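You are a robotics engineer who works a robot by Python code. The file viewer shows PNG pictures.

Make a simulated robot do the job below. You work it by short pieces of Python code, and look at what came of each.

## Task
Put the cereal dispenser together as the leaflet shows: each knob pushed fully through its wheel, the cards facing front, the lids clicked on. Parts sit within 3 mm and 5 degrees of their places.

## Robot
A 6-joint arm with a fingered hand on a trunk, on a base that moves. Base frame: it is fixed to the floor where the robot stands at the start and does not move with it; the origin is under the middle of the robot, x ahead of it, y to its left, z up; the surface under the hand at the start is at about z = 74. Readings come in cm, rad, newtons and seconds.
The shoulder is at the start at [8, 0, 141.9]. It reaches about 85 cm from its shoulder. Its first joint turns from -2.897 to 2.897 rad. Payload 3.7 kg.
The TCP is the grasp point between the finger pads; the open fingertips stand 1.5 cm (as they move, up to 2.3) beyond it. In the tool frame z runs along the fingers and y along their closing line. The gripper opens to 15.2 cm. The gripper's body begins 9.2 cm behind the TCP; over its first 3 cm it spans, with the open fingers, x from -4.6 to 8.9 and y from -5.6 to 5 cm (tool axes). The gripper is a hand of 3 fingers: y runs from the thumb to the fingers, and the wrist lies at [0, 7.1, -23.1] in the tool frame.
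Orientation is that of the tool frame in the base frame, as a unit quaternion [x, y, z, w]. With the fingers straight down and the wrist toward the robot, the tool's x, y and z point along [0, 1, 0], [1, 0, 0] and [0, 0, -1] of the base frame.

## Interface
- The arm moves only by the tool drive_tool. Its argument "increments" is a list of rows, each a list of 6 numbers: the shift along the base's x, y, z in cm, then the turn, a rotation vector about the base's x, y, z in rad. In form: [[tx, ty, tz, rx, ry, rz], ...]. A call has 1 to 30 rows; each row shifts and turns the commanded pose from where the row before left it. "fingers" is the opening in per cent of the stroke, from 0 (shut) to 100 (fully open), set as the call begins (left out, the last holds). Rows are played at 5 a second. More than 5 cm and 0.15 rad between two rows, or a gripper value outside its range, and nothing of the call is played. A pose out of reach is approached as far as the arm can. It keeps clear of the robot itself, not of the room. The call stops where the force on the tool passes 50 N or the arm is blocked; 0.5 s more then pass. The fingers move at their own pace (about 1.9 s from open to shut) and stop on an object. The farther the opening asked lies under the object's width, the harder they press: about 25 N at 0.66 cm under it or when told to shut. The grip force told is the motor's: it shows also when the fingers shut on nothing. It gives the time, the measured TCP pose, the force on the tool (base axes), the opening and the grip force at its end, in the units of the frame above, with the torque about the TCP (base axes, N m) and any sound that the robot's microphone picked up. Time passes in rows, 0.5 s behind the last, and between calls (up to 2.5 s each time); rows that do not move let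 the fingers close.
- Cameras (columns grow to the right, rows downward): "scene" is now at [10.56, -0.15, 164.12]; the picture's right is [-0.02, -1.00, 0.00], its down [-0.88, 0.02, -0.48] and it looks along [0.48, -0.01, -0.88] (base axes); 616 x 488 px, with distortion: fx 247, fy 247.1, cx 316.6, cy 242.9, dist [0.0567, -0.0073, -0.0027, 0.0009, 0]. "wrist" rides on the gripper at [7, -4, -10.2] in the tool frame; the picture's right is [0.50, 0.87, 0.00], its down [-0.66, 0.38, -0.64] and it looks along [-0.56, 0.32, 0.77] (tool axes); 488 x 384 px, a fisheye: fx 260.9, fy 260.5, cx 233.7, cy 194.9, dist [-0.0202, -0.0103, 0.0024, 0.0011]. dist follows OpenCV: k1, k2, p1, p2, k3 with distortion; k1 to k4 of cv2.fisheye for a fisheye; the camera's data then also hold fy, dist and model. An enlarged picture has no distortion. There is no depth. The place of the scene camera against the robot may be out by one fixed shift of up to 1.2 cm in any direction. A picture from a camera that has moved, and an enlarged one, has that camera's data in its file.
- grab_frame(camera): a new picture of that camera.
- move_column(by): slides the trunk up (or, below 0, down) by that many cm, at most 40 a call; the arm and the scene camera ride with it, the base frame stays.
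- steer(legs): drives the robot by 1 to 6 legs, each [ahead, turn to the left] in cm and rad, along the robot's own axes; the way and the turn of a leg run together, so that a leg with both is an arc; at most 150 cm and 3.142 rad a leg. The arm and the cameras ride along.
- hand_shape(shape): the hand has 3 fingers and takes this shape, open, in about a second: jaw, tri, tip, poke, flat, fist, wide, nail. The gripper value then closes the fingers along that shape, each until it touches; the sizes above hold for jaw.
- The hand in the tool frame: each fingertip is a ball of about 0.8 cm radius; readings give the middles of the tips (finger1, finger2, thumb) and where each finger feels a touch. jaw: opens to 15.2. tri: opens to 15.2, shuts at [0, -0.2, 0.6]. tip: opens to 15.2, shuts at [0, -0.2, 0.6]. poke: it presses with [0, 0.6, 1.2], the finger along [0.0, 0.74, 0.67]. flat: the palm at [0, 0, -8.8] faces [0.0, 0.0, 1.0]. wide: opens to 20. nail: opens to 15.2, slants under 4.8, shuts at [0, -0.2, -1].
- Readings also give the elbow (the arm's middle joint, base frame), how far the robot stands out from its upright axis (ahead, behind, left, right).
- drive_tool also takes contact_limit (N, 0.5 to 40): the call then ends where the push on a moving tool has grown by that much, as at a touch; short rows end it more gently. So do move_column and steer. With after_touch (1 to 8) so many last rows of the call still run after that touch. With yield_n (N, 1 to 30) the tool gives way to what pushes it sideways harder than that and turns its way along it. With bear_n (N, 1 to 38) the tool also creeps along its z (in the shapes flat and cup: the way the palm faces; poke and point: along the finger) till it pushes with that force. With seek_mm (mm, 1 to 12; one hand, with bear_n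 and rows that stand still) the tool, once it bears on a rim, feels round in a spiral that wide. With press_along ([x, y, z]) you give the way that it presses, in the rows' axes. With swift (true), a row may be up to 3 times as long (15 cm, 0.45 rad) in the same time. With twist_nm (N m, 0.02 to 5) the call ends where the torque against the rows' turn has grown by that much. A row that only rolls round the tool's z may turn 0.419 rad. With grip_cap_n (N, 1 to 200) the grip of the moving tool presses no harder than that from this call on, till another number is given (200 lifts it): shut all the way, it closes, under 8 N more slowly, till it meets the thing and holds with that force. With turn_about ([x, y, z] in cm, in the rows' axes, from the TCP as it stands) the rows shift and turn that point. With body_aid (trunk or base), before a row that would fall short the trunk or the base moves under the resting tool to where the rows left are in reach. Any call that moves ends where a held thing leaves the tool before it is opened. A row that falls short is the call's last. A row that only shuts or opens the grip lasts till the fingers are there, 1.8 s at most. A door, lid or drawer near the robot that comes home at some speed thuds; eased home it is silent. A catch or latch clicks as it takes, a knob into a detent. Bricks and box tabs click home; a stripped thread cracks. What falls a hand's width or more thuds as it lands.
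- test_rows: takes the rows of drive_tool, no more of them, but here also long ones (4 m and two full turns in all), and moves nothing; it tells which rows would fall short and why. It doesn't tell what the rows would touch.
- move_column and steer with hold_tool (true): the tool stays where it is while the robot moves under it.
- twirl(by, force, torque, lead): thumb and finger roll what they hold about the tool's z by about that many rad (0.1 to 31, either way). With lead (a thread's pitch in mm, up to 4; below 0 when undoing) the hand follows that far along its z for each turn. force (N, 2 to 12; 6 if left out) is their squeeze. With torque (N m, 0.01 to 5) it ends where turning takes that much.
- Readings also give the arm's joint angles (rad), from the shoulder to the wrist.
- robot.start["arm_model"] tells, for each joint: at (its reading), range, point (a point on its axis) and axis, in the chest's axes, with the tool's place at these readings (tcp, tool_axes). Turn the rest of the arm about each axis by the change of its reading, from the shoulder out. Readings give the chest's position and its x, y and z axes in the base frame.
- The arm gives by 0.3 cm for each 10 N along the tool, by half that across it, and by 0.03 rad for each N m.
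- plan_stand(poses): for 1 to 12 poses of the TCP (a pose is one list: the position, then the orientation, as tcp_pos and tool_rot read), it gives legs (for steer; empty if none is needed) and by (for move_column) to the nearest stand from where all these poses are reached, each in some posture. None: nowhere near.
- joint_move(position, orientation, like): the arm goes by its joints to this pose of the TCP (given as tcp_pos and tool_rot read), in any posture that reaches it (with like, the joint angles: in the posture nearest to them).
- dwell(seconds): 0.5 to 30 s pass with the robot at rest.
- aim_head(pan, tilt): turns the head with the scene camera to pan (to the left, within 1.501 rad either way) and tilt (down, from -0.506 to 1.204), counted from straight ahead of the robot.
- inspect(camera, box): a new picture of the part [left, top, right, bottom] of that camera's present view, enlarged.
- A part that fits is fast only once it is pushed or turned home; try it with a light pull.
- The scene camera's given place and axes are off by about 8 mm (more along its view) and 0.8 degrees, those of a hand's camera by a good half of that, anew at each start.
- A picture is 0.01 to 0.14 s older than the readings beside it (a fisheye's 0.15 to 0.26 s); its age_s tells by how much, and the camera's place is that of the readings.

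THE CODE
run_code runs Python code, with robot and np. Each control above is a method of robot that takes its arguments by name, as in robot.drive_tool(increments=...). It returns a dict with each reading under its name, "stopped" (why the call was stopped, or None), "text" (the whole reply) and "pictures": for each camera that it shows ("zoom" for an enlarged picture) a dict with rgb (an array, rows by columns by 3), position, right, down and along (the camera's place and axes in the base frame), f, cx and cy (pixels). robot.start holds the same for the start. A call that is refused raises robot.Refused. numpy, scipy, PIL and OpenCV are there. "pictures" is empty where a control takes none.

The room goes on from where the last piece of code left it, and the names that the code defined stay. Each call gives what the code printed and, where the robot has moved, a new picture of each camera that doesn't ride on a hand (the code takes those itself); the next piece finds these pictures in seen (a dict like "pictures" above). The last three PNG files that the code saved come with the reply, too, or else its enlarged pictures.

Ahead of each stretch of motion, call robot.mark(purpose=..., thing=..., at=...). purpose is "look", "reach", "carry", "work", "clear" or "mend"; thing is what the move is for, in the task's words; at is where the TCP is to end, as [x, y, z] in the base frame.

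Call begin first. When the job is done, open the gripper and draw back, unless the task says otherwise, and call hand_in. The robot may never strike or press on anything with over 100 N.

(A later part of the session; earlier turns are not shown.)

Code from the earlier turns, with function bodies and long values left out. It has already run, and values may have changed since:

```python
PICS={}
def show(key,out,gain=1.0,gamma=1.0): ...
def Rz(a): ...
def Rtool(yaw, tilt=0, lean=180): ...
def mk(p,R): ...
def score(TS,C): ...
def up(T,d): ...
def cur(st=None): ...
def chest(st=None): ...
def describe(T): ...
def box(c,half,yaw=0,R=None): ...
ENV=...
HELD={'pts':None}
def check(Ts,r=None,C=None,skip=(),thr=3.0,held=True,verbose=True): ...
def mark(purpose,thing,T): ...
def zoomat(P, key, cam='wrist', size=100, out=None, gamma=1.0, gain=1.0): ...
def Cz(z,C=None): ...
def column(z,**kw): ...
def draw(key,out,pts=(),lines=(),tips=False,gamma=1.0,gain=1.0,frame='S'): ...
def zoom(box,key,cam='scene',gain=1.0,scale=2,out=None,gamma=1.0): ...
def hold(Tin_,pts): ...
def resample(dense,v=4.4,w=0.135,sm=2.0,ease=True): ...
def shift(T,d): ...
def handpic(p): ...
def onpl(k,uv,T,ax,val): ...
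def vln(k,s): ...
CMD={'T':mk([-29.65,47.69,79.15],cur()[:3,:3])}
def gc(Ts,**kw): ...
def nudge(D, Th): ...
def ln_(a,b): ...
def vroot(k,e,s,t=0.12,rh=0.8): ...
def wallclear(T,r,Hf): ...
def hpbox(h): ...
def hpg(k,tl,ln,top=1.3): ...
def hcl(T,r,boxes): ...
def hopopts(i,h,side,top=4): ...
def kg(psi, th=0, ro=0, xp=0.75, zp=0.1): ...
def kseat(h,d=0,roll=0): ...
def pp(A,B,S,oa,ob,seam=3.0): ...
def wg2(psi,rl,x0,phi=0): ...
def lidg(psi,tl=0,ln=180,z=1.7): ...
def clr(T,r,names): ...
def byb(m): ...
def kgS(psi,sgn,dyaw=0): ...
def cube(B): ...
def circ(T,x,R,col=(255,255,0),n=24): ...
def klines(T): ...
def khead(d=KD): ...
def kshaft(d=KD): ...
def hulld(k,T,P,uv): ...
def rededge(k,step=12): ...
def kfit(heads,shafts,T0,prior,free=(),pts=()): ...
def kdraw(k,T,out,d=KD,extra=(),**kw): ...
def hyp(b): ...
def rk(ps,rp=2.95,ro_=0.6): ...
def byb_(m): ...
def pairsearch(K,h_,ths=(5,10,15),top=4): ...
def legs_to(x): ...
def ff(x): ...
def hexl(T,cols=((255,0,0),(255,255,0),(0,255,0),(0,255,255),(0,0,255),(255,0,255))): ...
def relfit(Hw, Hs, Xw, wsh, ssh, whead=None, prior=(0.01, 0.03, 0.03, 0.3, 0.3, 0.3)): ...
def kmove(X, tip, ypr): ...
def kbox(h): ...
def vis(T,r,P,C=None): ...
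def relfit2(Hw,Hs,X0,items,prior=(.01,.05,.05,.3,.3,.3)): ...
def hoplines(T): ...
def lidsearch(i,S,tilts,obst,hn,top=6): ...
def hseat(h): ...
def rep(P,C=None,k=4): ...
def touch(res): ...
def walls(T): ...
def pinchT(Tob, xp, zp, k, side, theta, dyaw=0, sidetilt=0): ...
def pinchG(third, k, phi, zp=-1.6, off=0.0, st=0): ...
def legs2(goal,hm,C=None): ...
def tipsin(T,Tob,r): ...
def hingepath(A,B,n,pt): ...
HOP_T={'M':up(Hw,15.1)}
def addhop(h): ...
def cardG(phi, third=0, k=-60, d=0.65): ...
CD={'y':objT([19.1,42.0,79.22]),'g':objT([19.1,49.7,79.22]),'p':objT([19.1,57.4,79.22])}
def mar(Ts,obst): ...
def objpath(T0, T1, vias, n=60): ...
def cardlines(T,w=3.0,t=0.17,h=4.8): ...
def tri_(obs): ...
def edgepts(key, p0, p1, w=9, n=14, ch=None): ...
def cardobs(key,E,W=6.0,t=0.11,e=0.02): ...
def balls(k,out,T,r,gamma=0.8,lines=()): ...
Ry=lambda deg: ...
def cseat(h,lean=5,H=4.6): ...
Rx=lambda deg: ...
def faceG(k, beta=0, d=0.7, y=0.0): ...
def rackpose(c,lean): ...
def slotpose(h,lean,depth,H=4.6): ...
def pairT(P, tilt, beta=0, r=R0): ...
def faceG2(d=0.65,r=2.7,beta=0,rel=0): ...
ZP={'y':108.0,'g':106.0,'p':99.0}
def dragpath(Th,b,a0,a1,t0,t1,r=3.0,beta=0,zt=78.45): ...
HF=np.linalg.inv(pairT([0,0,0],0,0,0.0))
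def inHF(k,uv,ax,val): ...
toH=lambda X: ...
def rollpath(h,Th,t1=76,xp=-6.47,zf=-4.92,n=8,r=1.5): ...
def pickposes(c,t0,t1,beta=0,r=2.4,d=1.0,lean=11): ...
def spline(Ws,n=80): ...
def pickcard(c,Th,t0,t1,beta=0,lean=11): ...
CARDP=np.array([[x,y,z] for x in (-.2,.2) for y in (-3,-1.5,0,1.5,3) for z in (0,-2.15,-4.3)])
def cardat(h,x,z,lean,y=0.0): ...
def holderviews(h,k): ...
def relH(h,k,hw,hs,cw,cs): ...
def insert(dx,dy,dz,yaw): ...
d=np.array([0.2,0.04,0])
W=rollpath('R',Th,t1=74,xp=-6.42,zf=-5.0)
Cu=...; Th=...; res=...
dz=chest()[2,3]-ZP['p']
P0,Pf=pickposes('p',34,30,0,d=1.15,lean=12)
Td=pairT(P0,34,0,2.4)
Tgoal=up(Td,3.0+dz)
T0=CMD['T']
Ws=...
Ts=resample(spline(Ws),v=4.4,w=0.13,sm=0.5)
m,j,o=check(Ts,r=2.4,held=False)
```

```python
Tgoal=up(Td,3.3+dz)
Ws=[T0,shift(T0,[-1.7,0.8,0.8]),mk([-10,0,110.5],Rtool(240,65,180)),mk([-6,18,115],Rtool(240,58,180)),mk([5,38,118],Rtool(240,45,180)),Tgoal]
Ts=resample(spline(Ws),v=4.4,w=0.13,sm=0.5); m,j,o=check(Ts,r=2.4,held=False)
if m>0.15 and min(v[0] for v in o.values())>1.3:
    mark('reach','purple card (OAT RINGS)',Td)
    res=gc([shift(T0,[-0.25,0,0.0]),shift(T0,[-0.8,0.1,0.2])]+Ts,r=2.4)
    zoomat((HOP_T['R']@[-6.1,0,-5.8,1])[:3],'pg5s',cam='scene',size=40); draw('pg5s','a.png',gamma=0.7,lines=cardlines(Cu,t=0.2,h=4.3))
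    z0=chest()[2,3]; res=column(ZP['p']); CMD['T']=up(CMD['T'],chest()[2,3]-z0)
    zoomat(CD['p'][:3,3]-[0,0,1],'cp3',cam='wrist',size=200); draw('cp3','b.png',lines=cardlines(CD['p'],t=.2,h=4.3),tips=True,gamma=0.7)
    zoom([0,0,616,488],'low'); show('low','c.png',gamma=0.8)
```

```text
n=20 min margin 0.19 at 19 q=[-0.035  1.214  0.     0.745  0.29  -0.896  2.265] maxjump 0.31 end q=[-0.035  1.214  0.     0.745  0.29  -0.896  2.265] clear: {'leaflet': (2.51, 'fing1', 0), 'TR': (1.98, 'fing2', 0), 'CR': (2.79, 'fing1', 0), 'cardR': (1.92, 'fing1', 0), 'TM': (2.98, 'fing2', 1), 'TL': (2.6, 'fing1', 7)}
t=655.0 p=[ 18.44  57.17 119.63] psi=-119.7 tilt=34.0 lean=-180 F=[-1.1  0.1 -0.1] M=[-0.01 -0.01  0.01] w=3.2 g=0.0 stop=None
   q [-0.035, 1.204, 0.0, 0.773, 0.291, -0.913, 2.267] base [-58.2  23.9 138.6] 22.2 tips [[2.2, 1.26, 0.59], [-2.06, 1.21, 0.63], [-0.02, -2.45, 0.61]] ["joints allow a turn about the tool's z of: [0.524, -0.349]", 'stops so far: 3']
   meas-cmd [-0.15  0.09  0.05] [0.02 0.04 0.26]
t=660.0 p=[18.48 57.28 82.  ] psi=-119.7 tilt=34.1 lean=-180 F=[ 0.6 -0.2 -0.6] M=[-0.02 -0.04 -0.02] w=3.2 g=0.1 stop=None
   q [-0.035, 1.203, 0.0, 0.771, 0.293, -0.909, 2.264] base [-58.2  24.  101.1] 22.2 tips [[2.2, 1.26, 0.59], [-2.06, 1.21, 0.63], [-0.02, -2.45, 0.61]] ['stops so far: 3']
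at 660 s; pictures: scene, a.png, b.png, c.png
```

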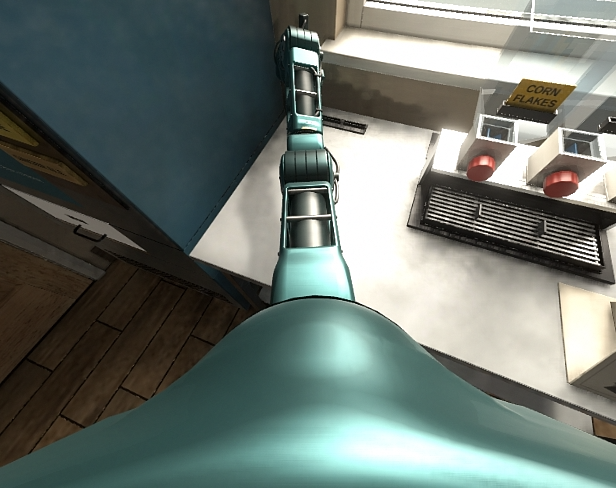

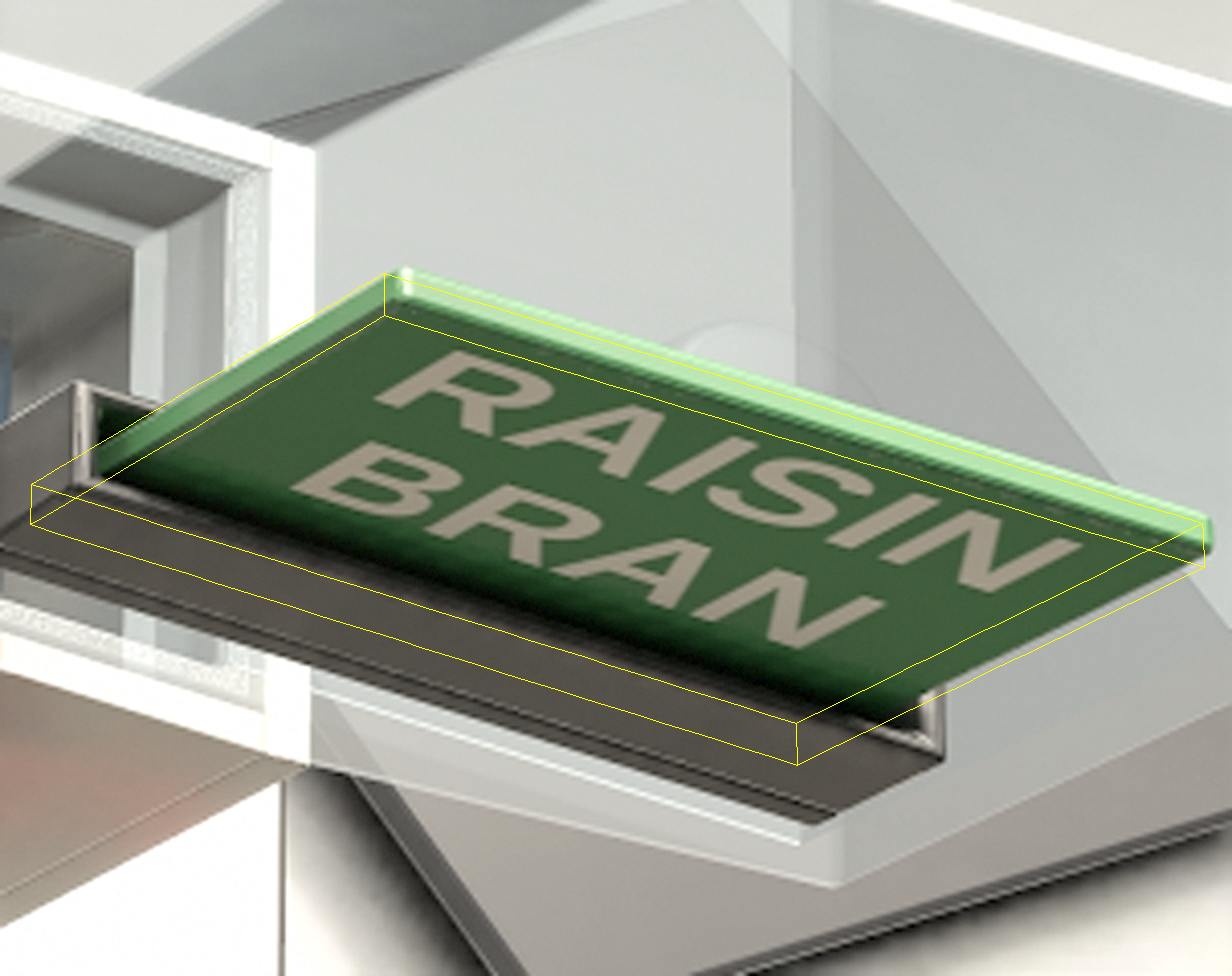

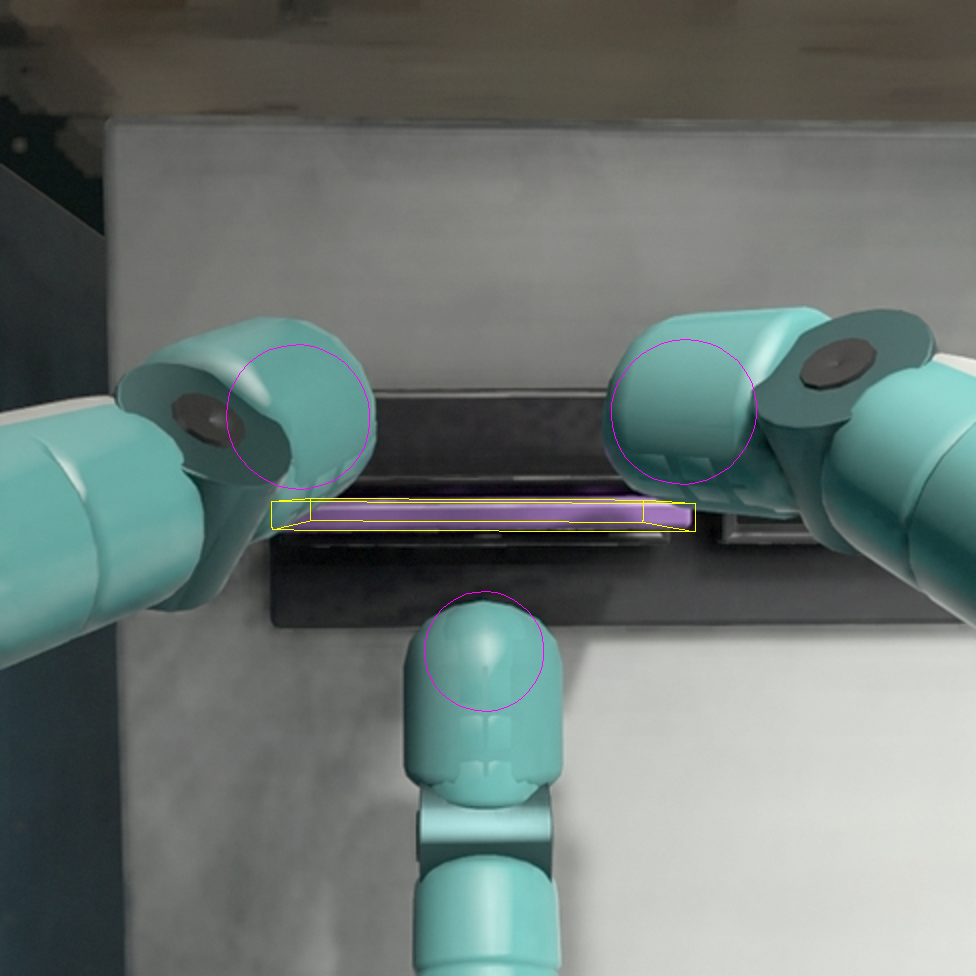

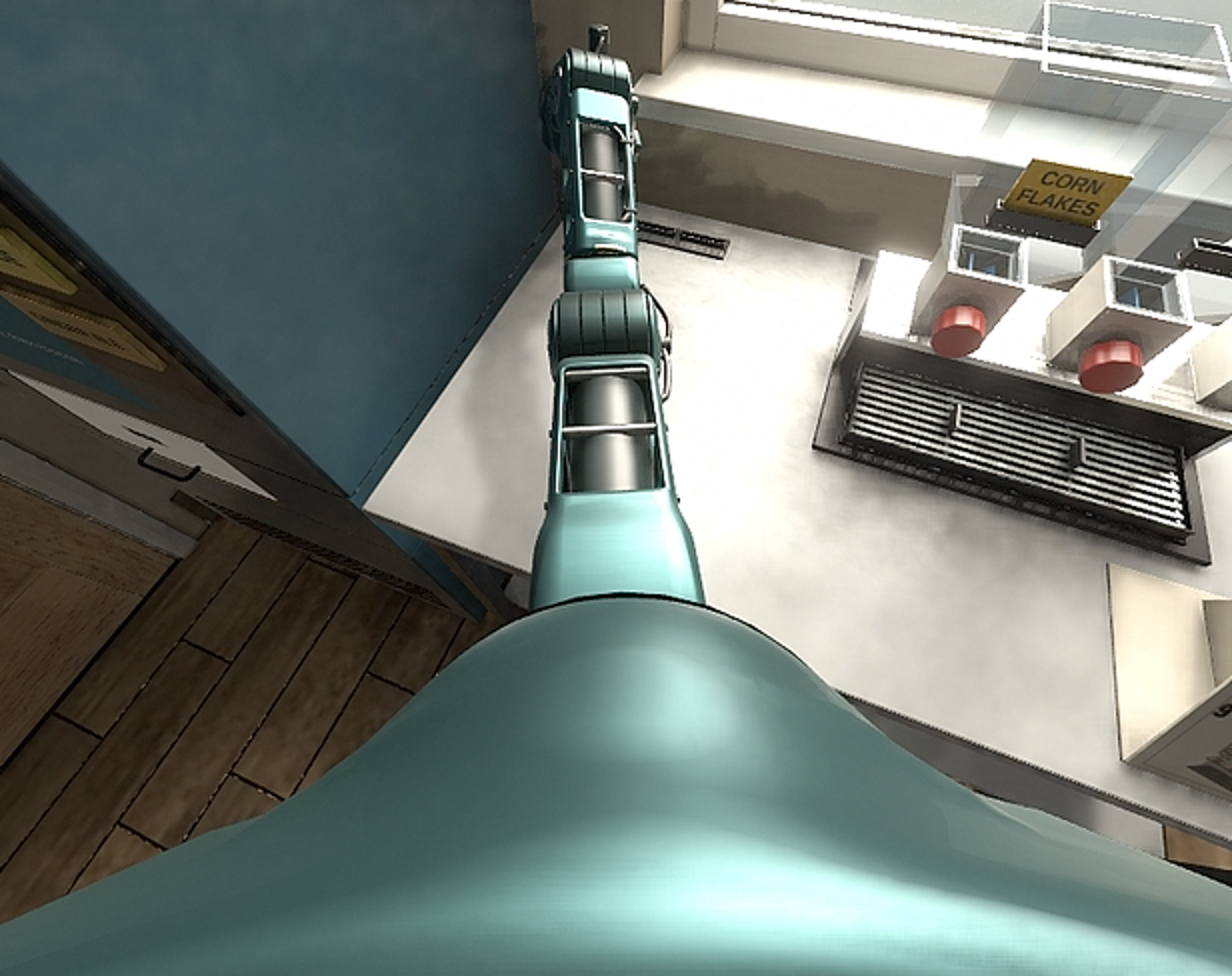

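```python
Th=handpic(PICS['cp3']); CD['p']=mk([18.55,57.1,79.05],np.eye(3))
Ts,m=pickcard('p',Th,34,30,lean=12)
if m>0.05:
    res=gc(Ts,hold=1,contact_limit=2.5)
    if not res['stopped']:
        res=gc([CMD['T']]*12,fingers=0,grip_cap_n=6); print(touch(res))
    zoomat(CD['p'][:3,3]-[0,0,1],'cp4',cam='wrist',size=200); draw('cp4','a.png',tips=True,gamma=0.7)
```

```text
n=5 min margin 0.11 at 4 q=[-0.03   1.231  0.     0.619  0.317 -0.85   2.261] maxjump 0.04 end q=[-0.03   1.231  0.     0.619  0.317 -0.85   2.261] clear: {'kp': (0.75, 'fing1', 2), 'cp': (-0.05, 'fing0', 4), 'table': (2.01, 'fing1', 3), 'cards': (1.55, 'fing1', 3)}
t=662.2 p=[17.94 57.03 78.5 ] psi=-120.3 tilt=29.9 lean=180 F=[ 0.8 -0.2 -0.7] M=[-0.03 -0.02  0.01] w=3.2 g=0.0 stop=None
   q [-0.031, 1.216, 0.0, 0.648, 0.316, -0.864, 2.265] base [-58.2  24.  101.2] 22.2 tips [[2.2, 1.26, 0.59], [-2.06, 1.21, 0.63], [-0.02, -2.45, 0.61]] ["joints allow a turn about the tool's z of: [0.349, -0.175]", 'stops so far: 3']
   meas-cmd [-0.26 -0.03 -0.19] [0.05 0.12 0.09]
t=665.6 p=[17.94 57.04 78.48] psi=-120.2 tilt=29.8 lean=180 F=[-0.5 -0.7  1. ] M=[0.01 0.06 0.  ] w=0.14 g=4.7 stop=None
   q [-0.031, 1.216, 0.0, 0.648, 0.316, -0.864, 2.265] base [-58.2  24.  101.2] 22.2 tips [[0.76, 0.4, 0.53], [-1.14, 0.72, 0.61], [0.01, -0.68, 0.62]] ['mean force: [-0.18, 0.11, 0.2]', 'touch: [-, [-0.58, 0.47, 0.76], [-0.23, -0.27, 0.48]]', "joints allow a turn about the tool's z of: [0.349, -0.175]", 'stops so far: 3']
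   meas-cmd [-0.27 -0.02 -0.21] [0.04 0.14 0.14]
 [-, [-0.58, 0.47, 0.76], [-0.23, -0.27, 0.48]]
at 666 s; pictures: scene, a.png
```

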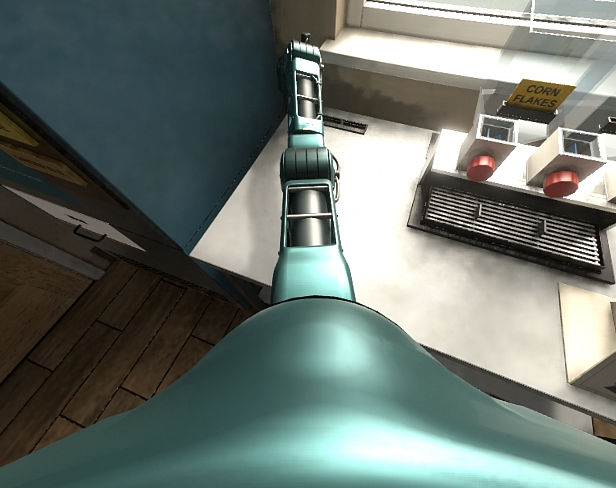

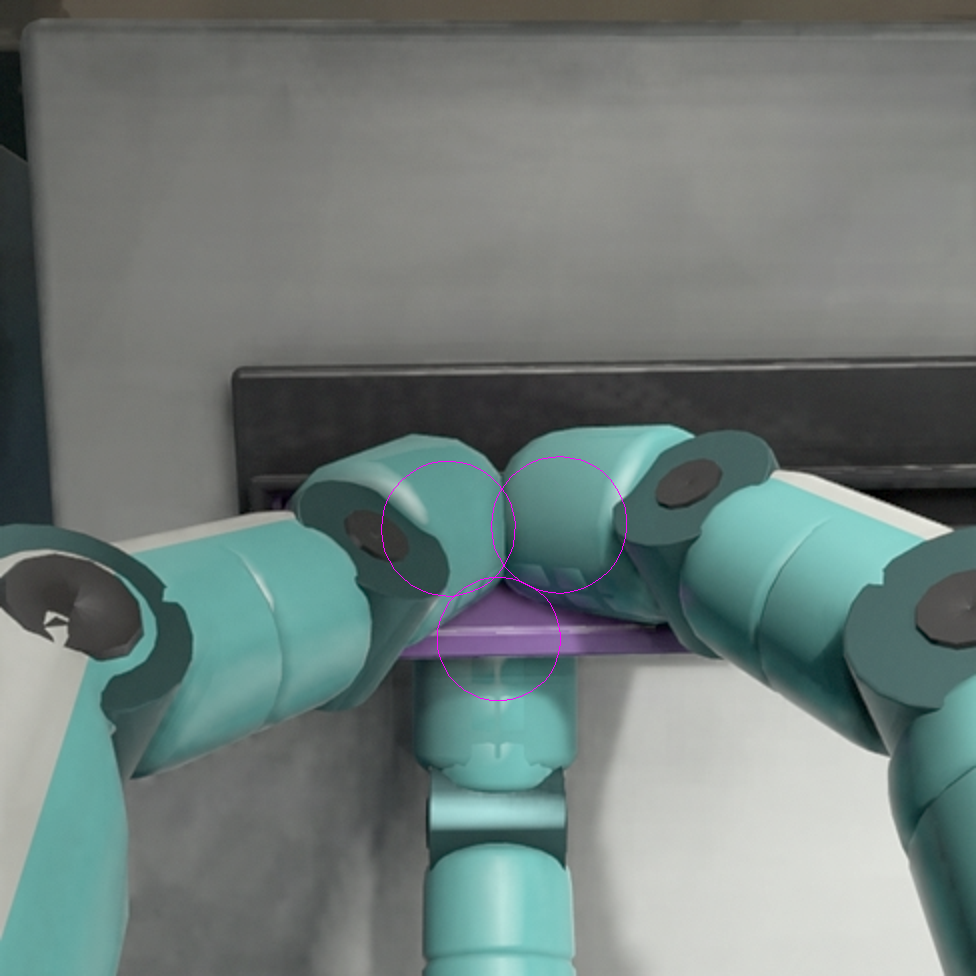

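```python
T0=CMD['T'].copy()
Ts=[shift(T0,[0.15,0,0.25]),shift(T0,[0.15,0,0.7]),shift(T0,[0.0,0,1.4]),shift(T0,[-0.35,0,2.5]),shift(T0,[-0.9,0,3.6])]
mark('carry','purple card (OAT RINGS)',slotpose('M',35,0.8)[:3,3])
res=gc(Ts,hold=2); print(touch(res))
Th=cur()
zoomat((Th@[0,0,2,1])[:3],'cp5',cam='wrist',size=200); draw('cp5','a.png',tips=True,gamma=0.6)
```

```text
t=667.2 p=[17.37 57.25 82.14] psi=-120.1 tilt=29.8 lean=180 F=[ 0.3  0.2 -0.1] M=[-0.02 -0.01  0.04] w=0.13 g=4.6 stop=None
   q [-0.038, 1.229, 0.0, 0.763, 0.281, -0.986, 2.32] base [-58.2  24.  101.2] 22.2 tips [[0.76, 0.4, 0.53], [-1.12, 0.7, 0.74], [0.01, -0.68, 0.62]] ['mean force: [-0.41, -0.65, 0.21]', 'touch: [-, [-0.61, 0.3, 0.77], -]', "joints allow a turn about the tool's z of: [0.524, -0.349]", 'stops so far: 3']
   meas-cmd [ 0.07  0.19 -0.15] [0.01 0.13 0.24]
 [-, [-0.61, 0.3, 0.77], -]
at 667 s; pictures: scene, a.png
```

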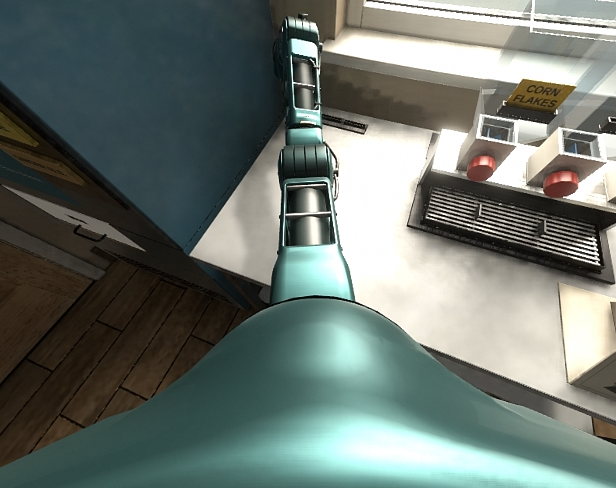

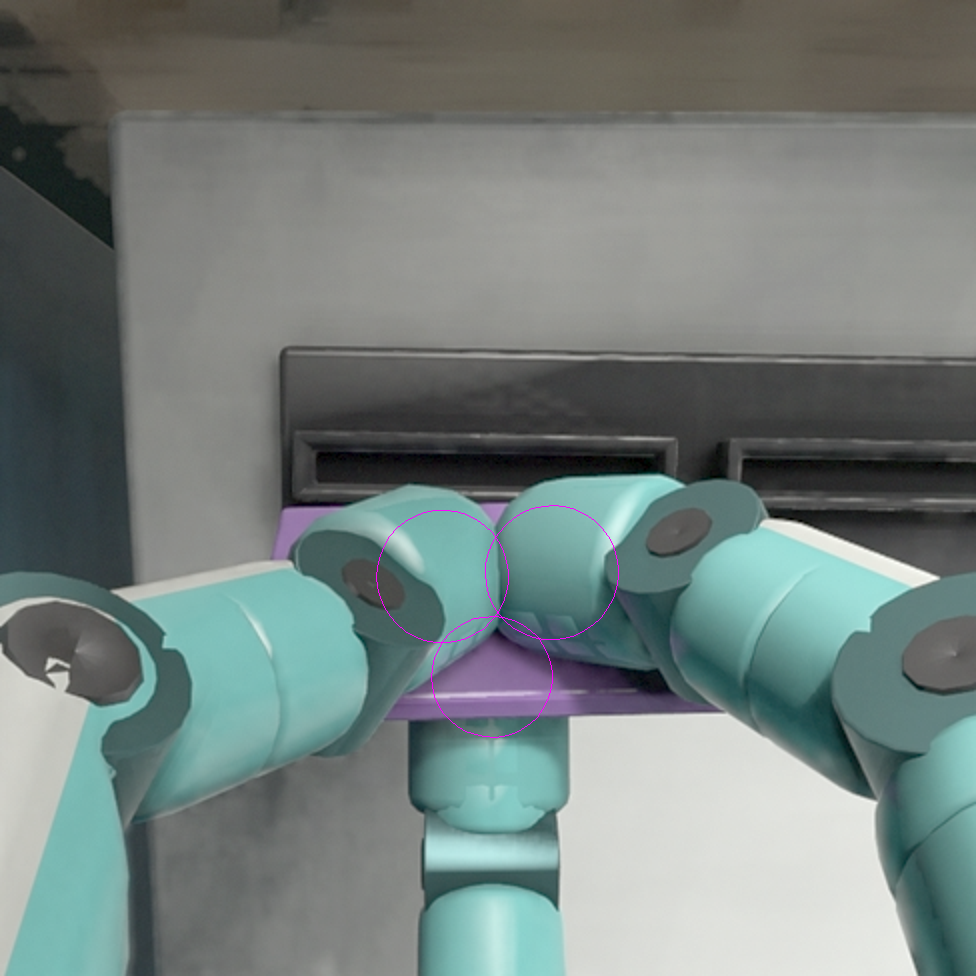

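```python
for uv in [(284,508),(497,504),(400,720),(715,712)]: print(uv,[inHF('cp5',uv,0,x) for x in (-0.64,-0.24)])
ENV.pop('cp',None); ENV.pop('kp',None)
Cin=HF@mk([-0.44,-0.05,1.5],np.eye(3))@mk([0,0,0],Rz(np.radians(1.2))); hold(Cin,CARDP)
Tgoal=cardat('M',-6.5,-6.0,38,0.1)@np.linalg.inv(Cin)
ZL=139.0; dz=ZL-chest()[2,3]; Ta=up(cur(),dz)
Ws=[Ta,mk([3.0,39,115.5],Rtool(240,42,180)),mk([-10.0,21.5,111.5],Rtool(240,54,180)),mk([-11.3,9,108.8],Rtool(240,48,180)),shift(Tgoal,[-1.0,2.0,0.9]),Tgoal]
Ts=resample(spline(Ws),v=4.2,w=0.13,sm=0.5); m,j,o=check(Ts,r=0.8,C=Cz(ZL))
for T in Ts[::2]: print(describe(T),round(score(T,Cz(ZL))[0],2))
ok=m>0.12 and j<0.4 and min(v[0] for v in o.values())>0.9 and min([v[0] for k,v in o.items() if k[0] in('TL','cardL')]+[9])>1.8; print(ok)
if ok:
    z0=chest()[2,3]; res=column(ZL); CMD['T']=cur(); print(touch(res))
    res=gc(Ts,hold=3); print(touch(res)); holderviews('M','pp1')
```

```text
(284, 508) [array([-0.64,  3.03, -3.38]), array([-0.24,  2.9 , -2.69])]
(497, 504) [array([-0.64, -0.2 , -3.49]), array([-0.24, -0.17, -2.8 ])]
(400, 720) [array([-0.64,  1.08,  1.49]), array([-0.24,  1.05,  1.94])]
(715, 712) [array([-0.64, -2.63,  1.37]), array([-0.24, -2.48,  1.83])]
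n=18 min margin 0.12 at 10 q=[ 0.83   0.001  0.     2.441  1.038 -1.402  1.749] maxjump 0.31 end q=[ 1.308  0.456  0.     1.735  1.223 -1.79   1.545] clear: {'TL*': (2.48, 'held', 15), 'cardL*': (2.21, 'held', 14), 'TM*': (1.09, 'held', 17), 'TM': (1.47, 'fing2', 17), 'CM*': (1.2, 'held', 17), 'TL': (2.9, 'fing2', 17)}
p=[ 15.91  55.3  119.5 ] psi=-120.1 tilt=31.1 lean=180 0.44
p=[ 10.99  48.8  117.88] psi=-120.0 tilt=35.4 lean=180 0.69
p=[  5.91  42.42 116.32] psi=-120.0 tilt=39.7 lean=180 0.63
p=[  0.56  36.24 114.86] psi=-120.0 tilt=44.2 lean=-180 0.37
p=[ -4.77  30.03 113.44] psi=-120.0 tilt=49.8 lean=-180 0.17
p=[ -9.23  23.21 111.89] psi=-120.0 tilt=53.8 lean=-180 0.12
p=[-11.43  15.45 110.12] psi=-120.0 tilt=52.2 lean=180 0.24
p=[-11.04   7.34 108.5 ] psi=-120.2 tilt=46.1 lean=180 0.27
p=[ -9.04   0.81 106.87] psi=-121.9 tilt=38.1 lean=179 0.21
True
t=672.8 p=[ 17.36  57.19 120.  ] psi=-120.1 tilt=30.0 lean=180 F=[-0.8 -0.1  0.7] M=[ 0.01  0.   -0.05] w=0.14 g=4.7 stop=None
   q [-0.038, 1.229, 0.0, 0.768, 0.279, -0.99, 2.321] base [-58.1  24.  138.8] 22.2 tips [[0.76, 0.4, 0.53], [-1.12, 0.7, 0.74], [0.01, -0.68, 0.62]] ['touch: [-, [-0.59, 0.27, 0.71], -]', 'stops so far: 3']
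 [-, [-0.59, 0.27, 0.71], -]
t=677.1 p=[ -8.69  -0.4  106.4 ] psi=-121.7 tilt=37.8 lean=179 F=[ 0.6  0.5 -0.3] M=[ 0.   -0.01  0.01] w=0.15 g=4.8 stop=None
   q [1.311, 0.457, 0.0, 1.747, 1.222, -1.796, 1.553] base [-58.1  24.  138.8] 22.2 tips [[0.76, 0.4, 0.53], [-1.09, 0.61, 0.53], [0.01, -0.68, 0.62]] ['mean force: [0.58, -0.2, -0.36]', 'touch: [-, [-0.68, 0.31, 0.55], -]', "joints allow a turn about the tool's z of: [1.396, -0.349]", 'stops so far: 3']
   meas-cmd [-0.19 -0.2   0.03] [-0.24  0.24  0.03]
 [-, [-0.68, 0.31, 0.55], -]
at 677 s; pictures: scene, a.png, b.png, c.png
```

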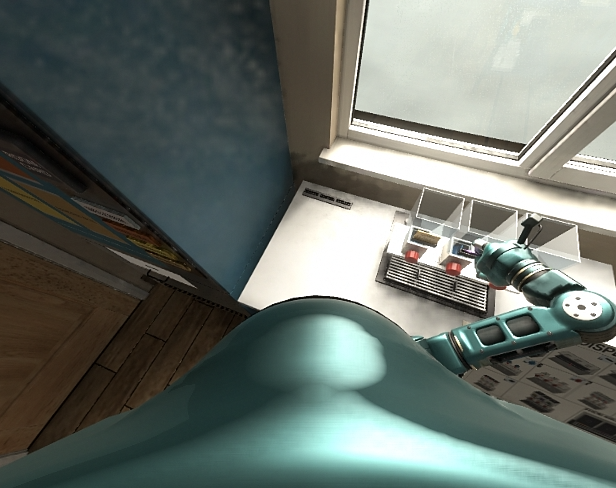

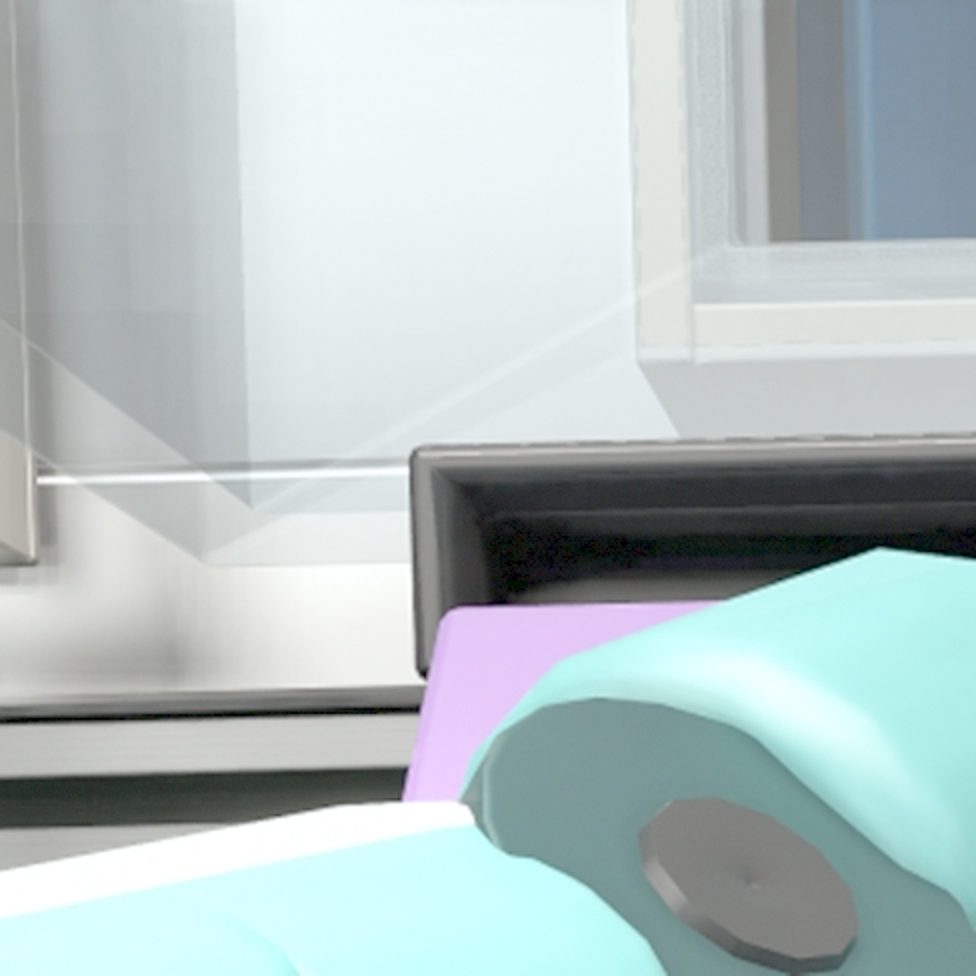

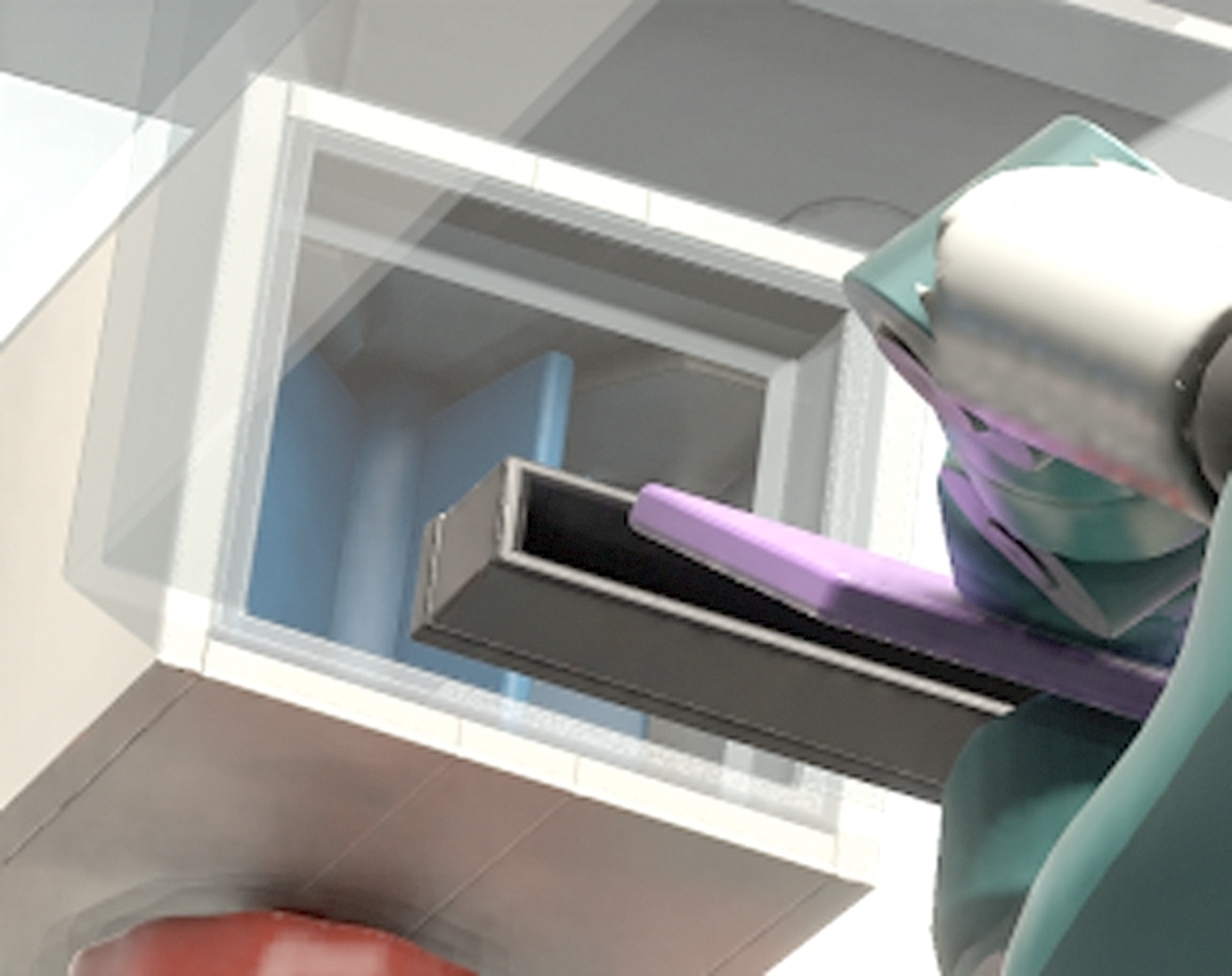

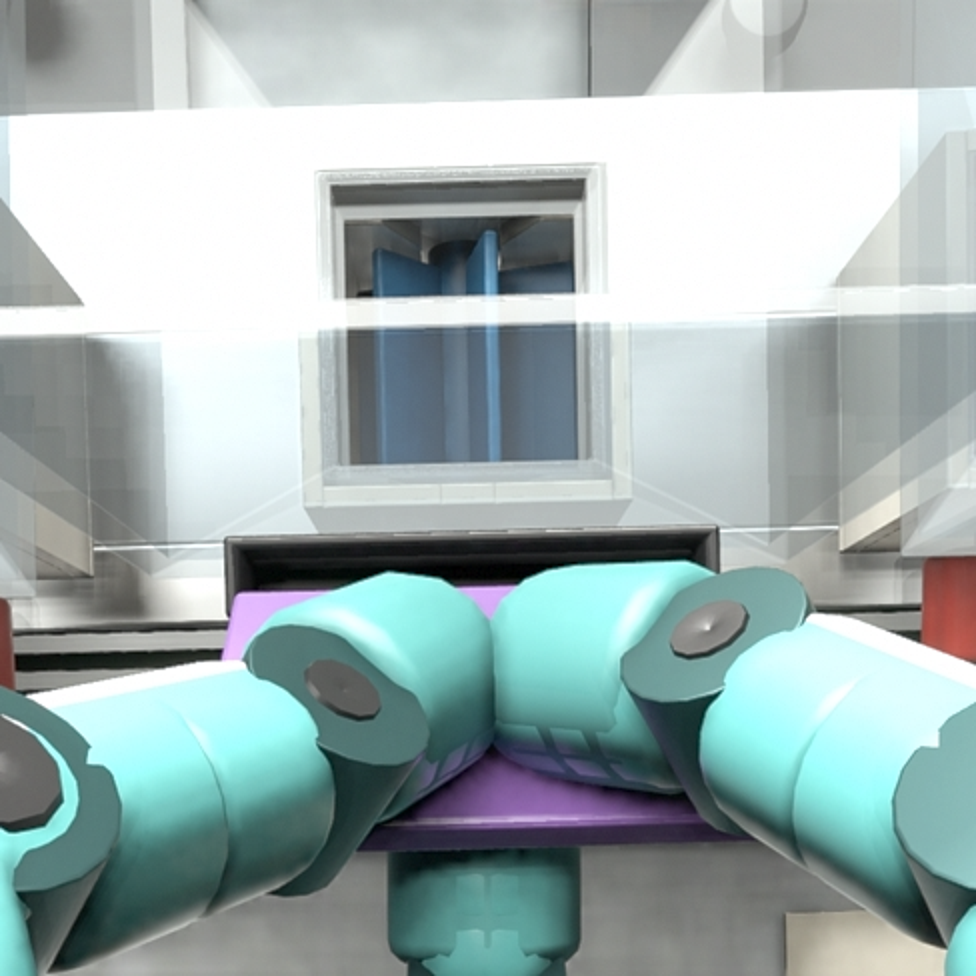

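```python
A_,B_=relH('M','pp1',(411,449),(509,456),(444,608),(644,482))
print('rim',[onpl('pp1',uv,HOP_T['M'],2,0) for uv in [(60,335),(500,324),(940,312)]])
rel=B_-A_; dx=-0.19-rel[0]; dy=-0.35-rel[1]; dzz=-0.2-rel[2]
print(dx,dy,dzz)
if abs(dx)<1.1 and abs(dy)<0.5 and -2.2<dzz<-1.2:
    res=insert(dx,dy,dzz,0.0); holderviews('M','pp2')
```

```text
holder [-5.58  3.42 -7.37] [0.02, 0.02] card [-6.56  3.02 -5.78] [0.02, 0.02] card-holder [-0.98 -0.4   1.59] in hand [-0.24  2.94 -2.79]
tips [array([-7.83, -0.66, -3.13]), array([-9.17,  0.12, -4.17]), array([-7.84,  0.66, -3.25])]
rim [array([-5.41,  3.33,  0.  ]), array([-5.4 , -0.01,  0.  ]), array([-5.38, -3.33,  0.  ])]
0.7899999999999996 0.04999999999999993 -1.7899999999999998
t=679.3 p=[ -7.77  -0.3  104.65] psi=-121.7 tilt=37.8 lean=179 F=[-0.8  0.2  0.1] M=[0.04 0.02 0.02] w=0.14 g=4.7 stop=None
   q [1.293, 0.447, 0.0, 1.695, 1.201, -1.759, 1.499] base [-58.2  23.9 138.7] 22.2 tips [[0.76, 0.4, 0.53], [-1.09, 0.61, 0.53], [0.01, -0.68, 0.62]] ['mean force: [-1.15, 0.18, 0.93]', 'touch: [-, [-0.64, 0.31, 0.65], -]', "joints allow a turn about the tool's z of: [1.396, -0.349]", 'stops so far: 3']
   meas-cmd [-0.06 -0.15  0.07] [-0.24  0.24  0.03]
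 [-, [-0.64, 0.31, 0.65], -]
at 679 s; pictures: scene, a.png, b.png, c.png
```

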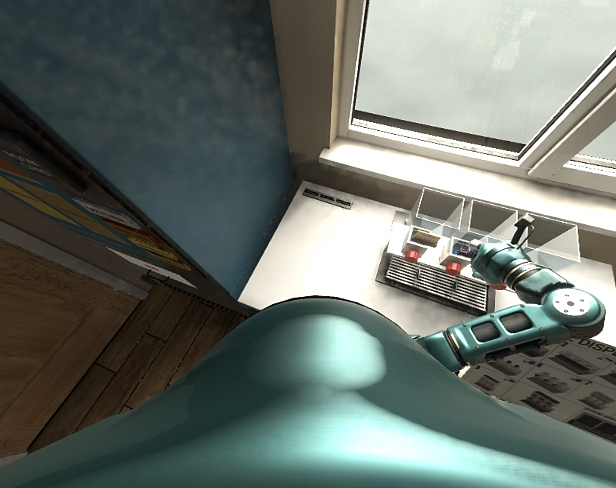

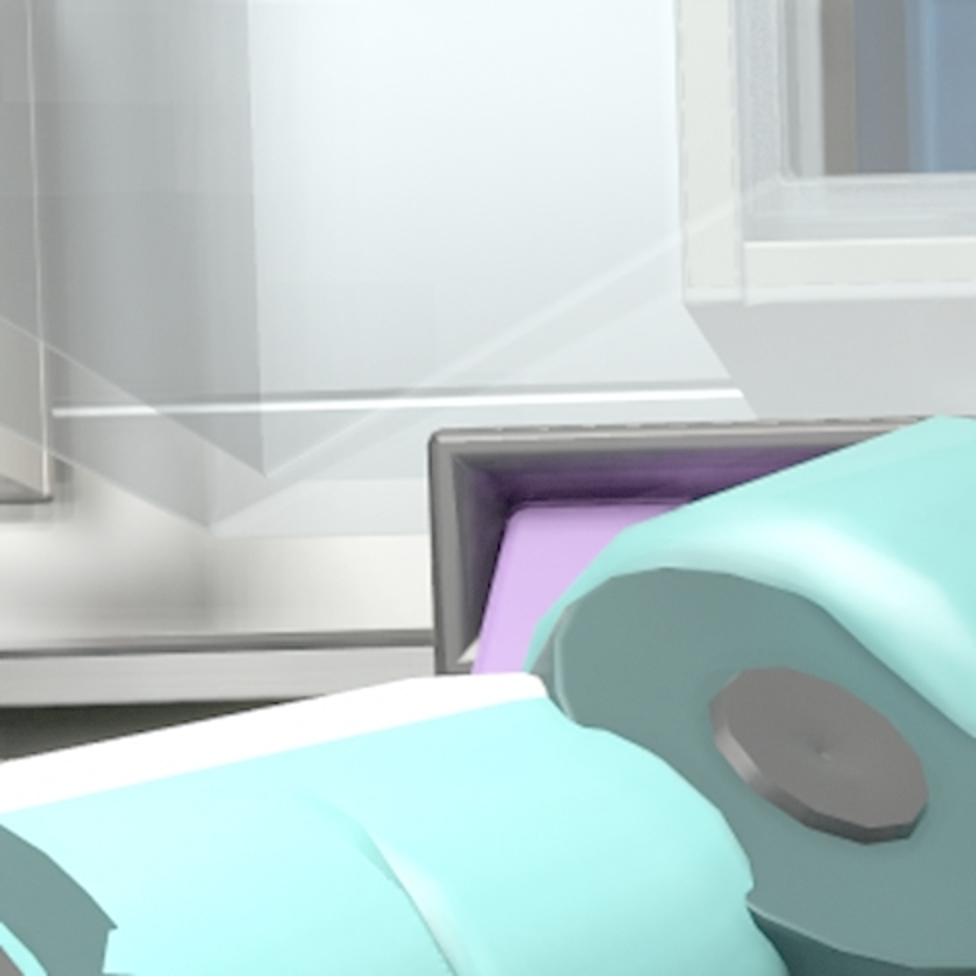

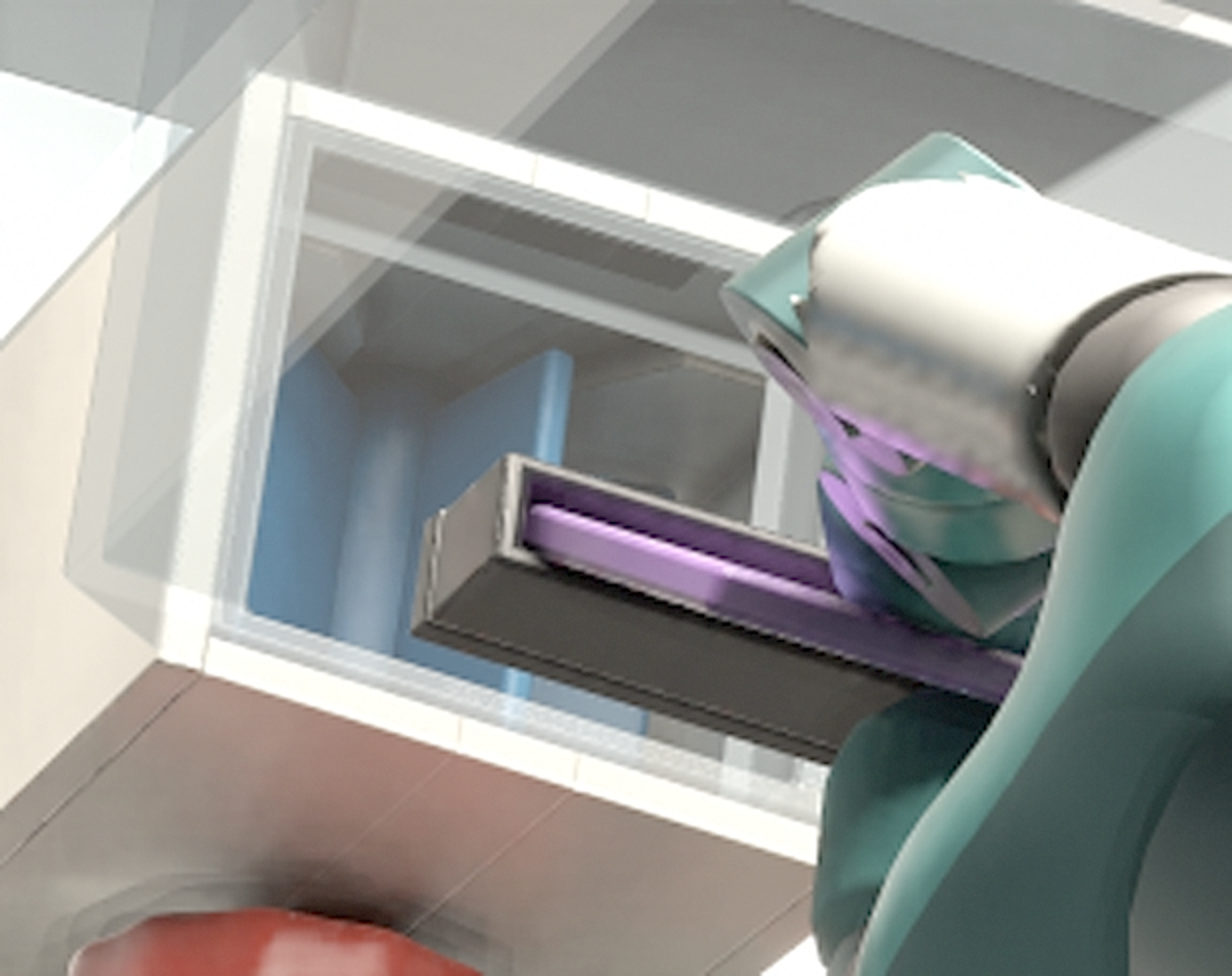

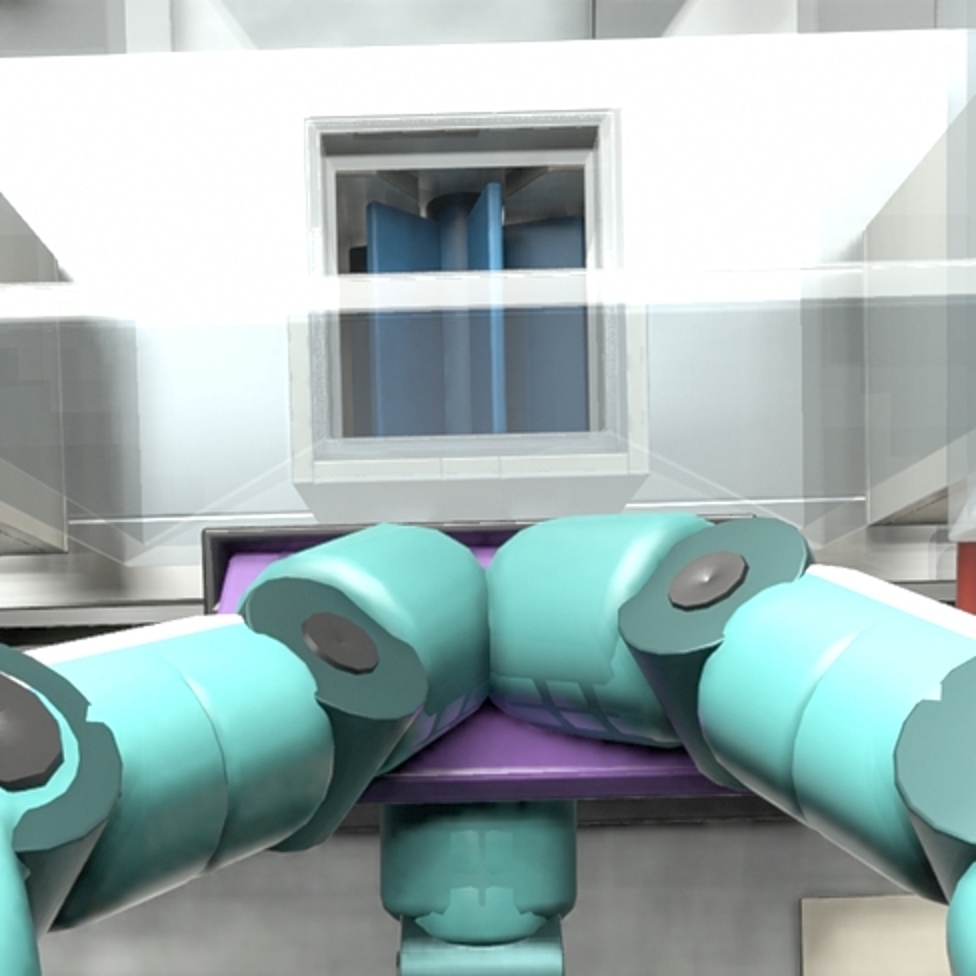

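```python
T0=CMD['T'].copy()
mark('work','purple card (OAT RINGS)',up(T0,1.4))
res=gc([T0,T0,up(T0,0.1),up(T0,0.35),up(T0,0.65),up(T0,0.95),up(T0,1.15),up(T0,1.3)],r=1.5,hold=3); print(touch(res))
zoomat((HOP_T['M']@[-5.9,1.5,-6.5,1])[:3],'pp3s',cam='scene',size=30); show('pp3s','b.png',gamma=0.6)
zoomat((HOP_T['M']@[-6.3,0,-6,1])[:3],'pp3',cam='wrist',size=170); draw('pp3','c.png',gamma=0.8,tips=True)
Th=handpic(PICS['pp3']); print(tipsin(Th,HOP_T['M'],1.5))
```

```text
t=682.5 p=[ -7.59  -0.16 105.97] psi=-121.8 tilt=38.0 lean=179 F=[ 0.3  0.2 -0.3] M=[-0.    0.01 -0.03] w=1.41 g=0.0 stop=None
   q [1.292, 0.463, 0.0, 1.719, 1.208, -1.773, 1.539] base [-58.2  23.9 138.7] 22.2 tips [[1.4, 0.8, 0.57], [-1.46, 0.79, 0.66], [-0.01, -1.48, 0.58]] ['mean force: [-0.25, 0.24, 0.04]', "joints allow a turn about the tool's z of: [1.396, -0.349]", 'stops so far: 3']
   meas-cmd [ 0.12 -0.01  0.09] [-0.24  0.1  -0.02]
no touch
[array([-6.61, -1.23, -3.25]), array([-8.36,  0.11, -4.62]), array([-6.56,  1.37, -3.23])]
at 682 s; pictures: scene, b.png, c.png
```

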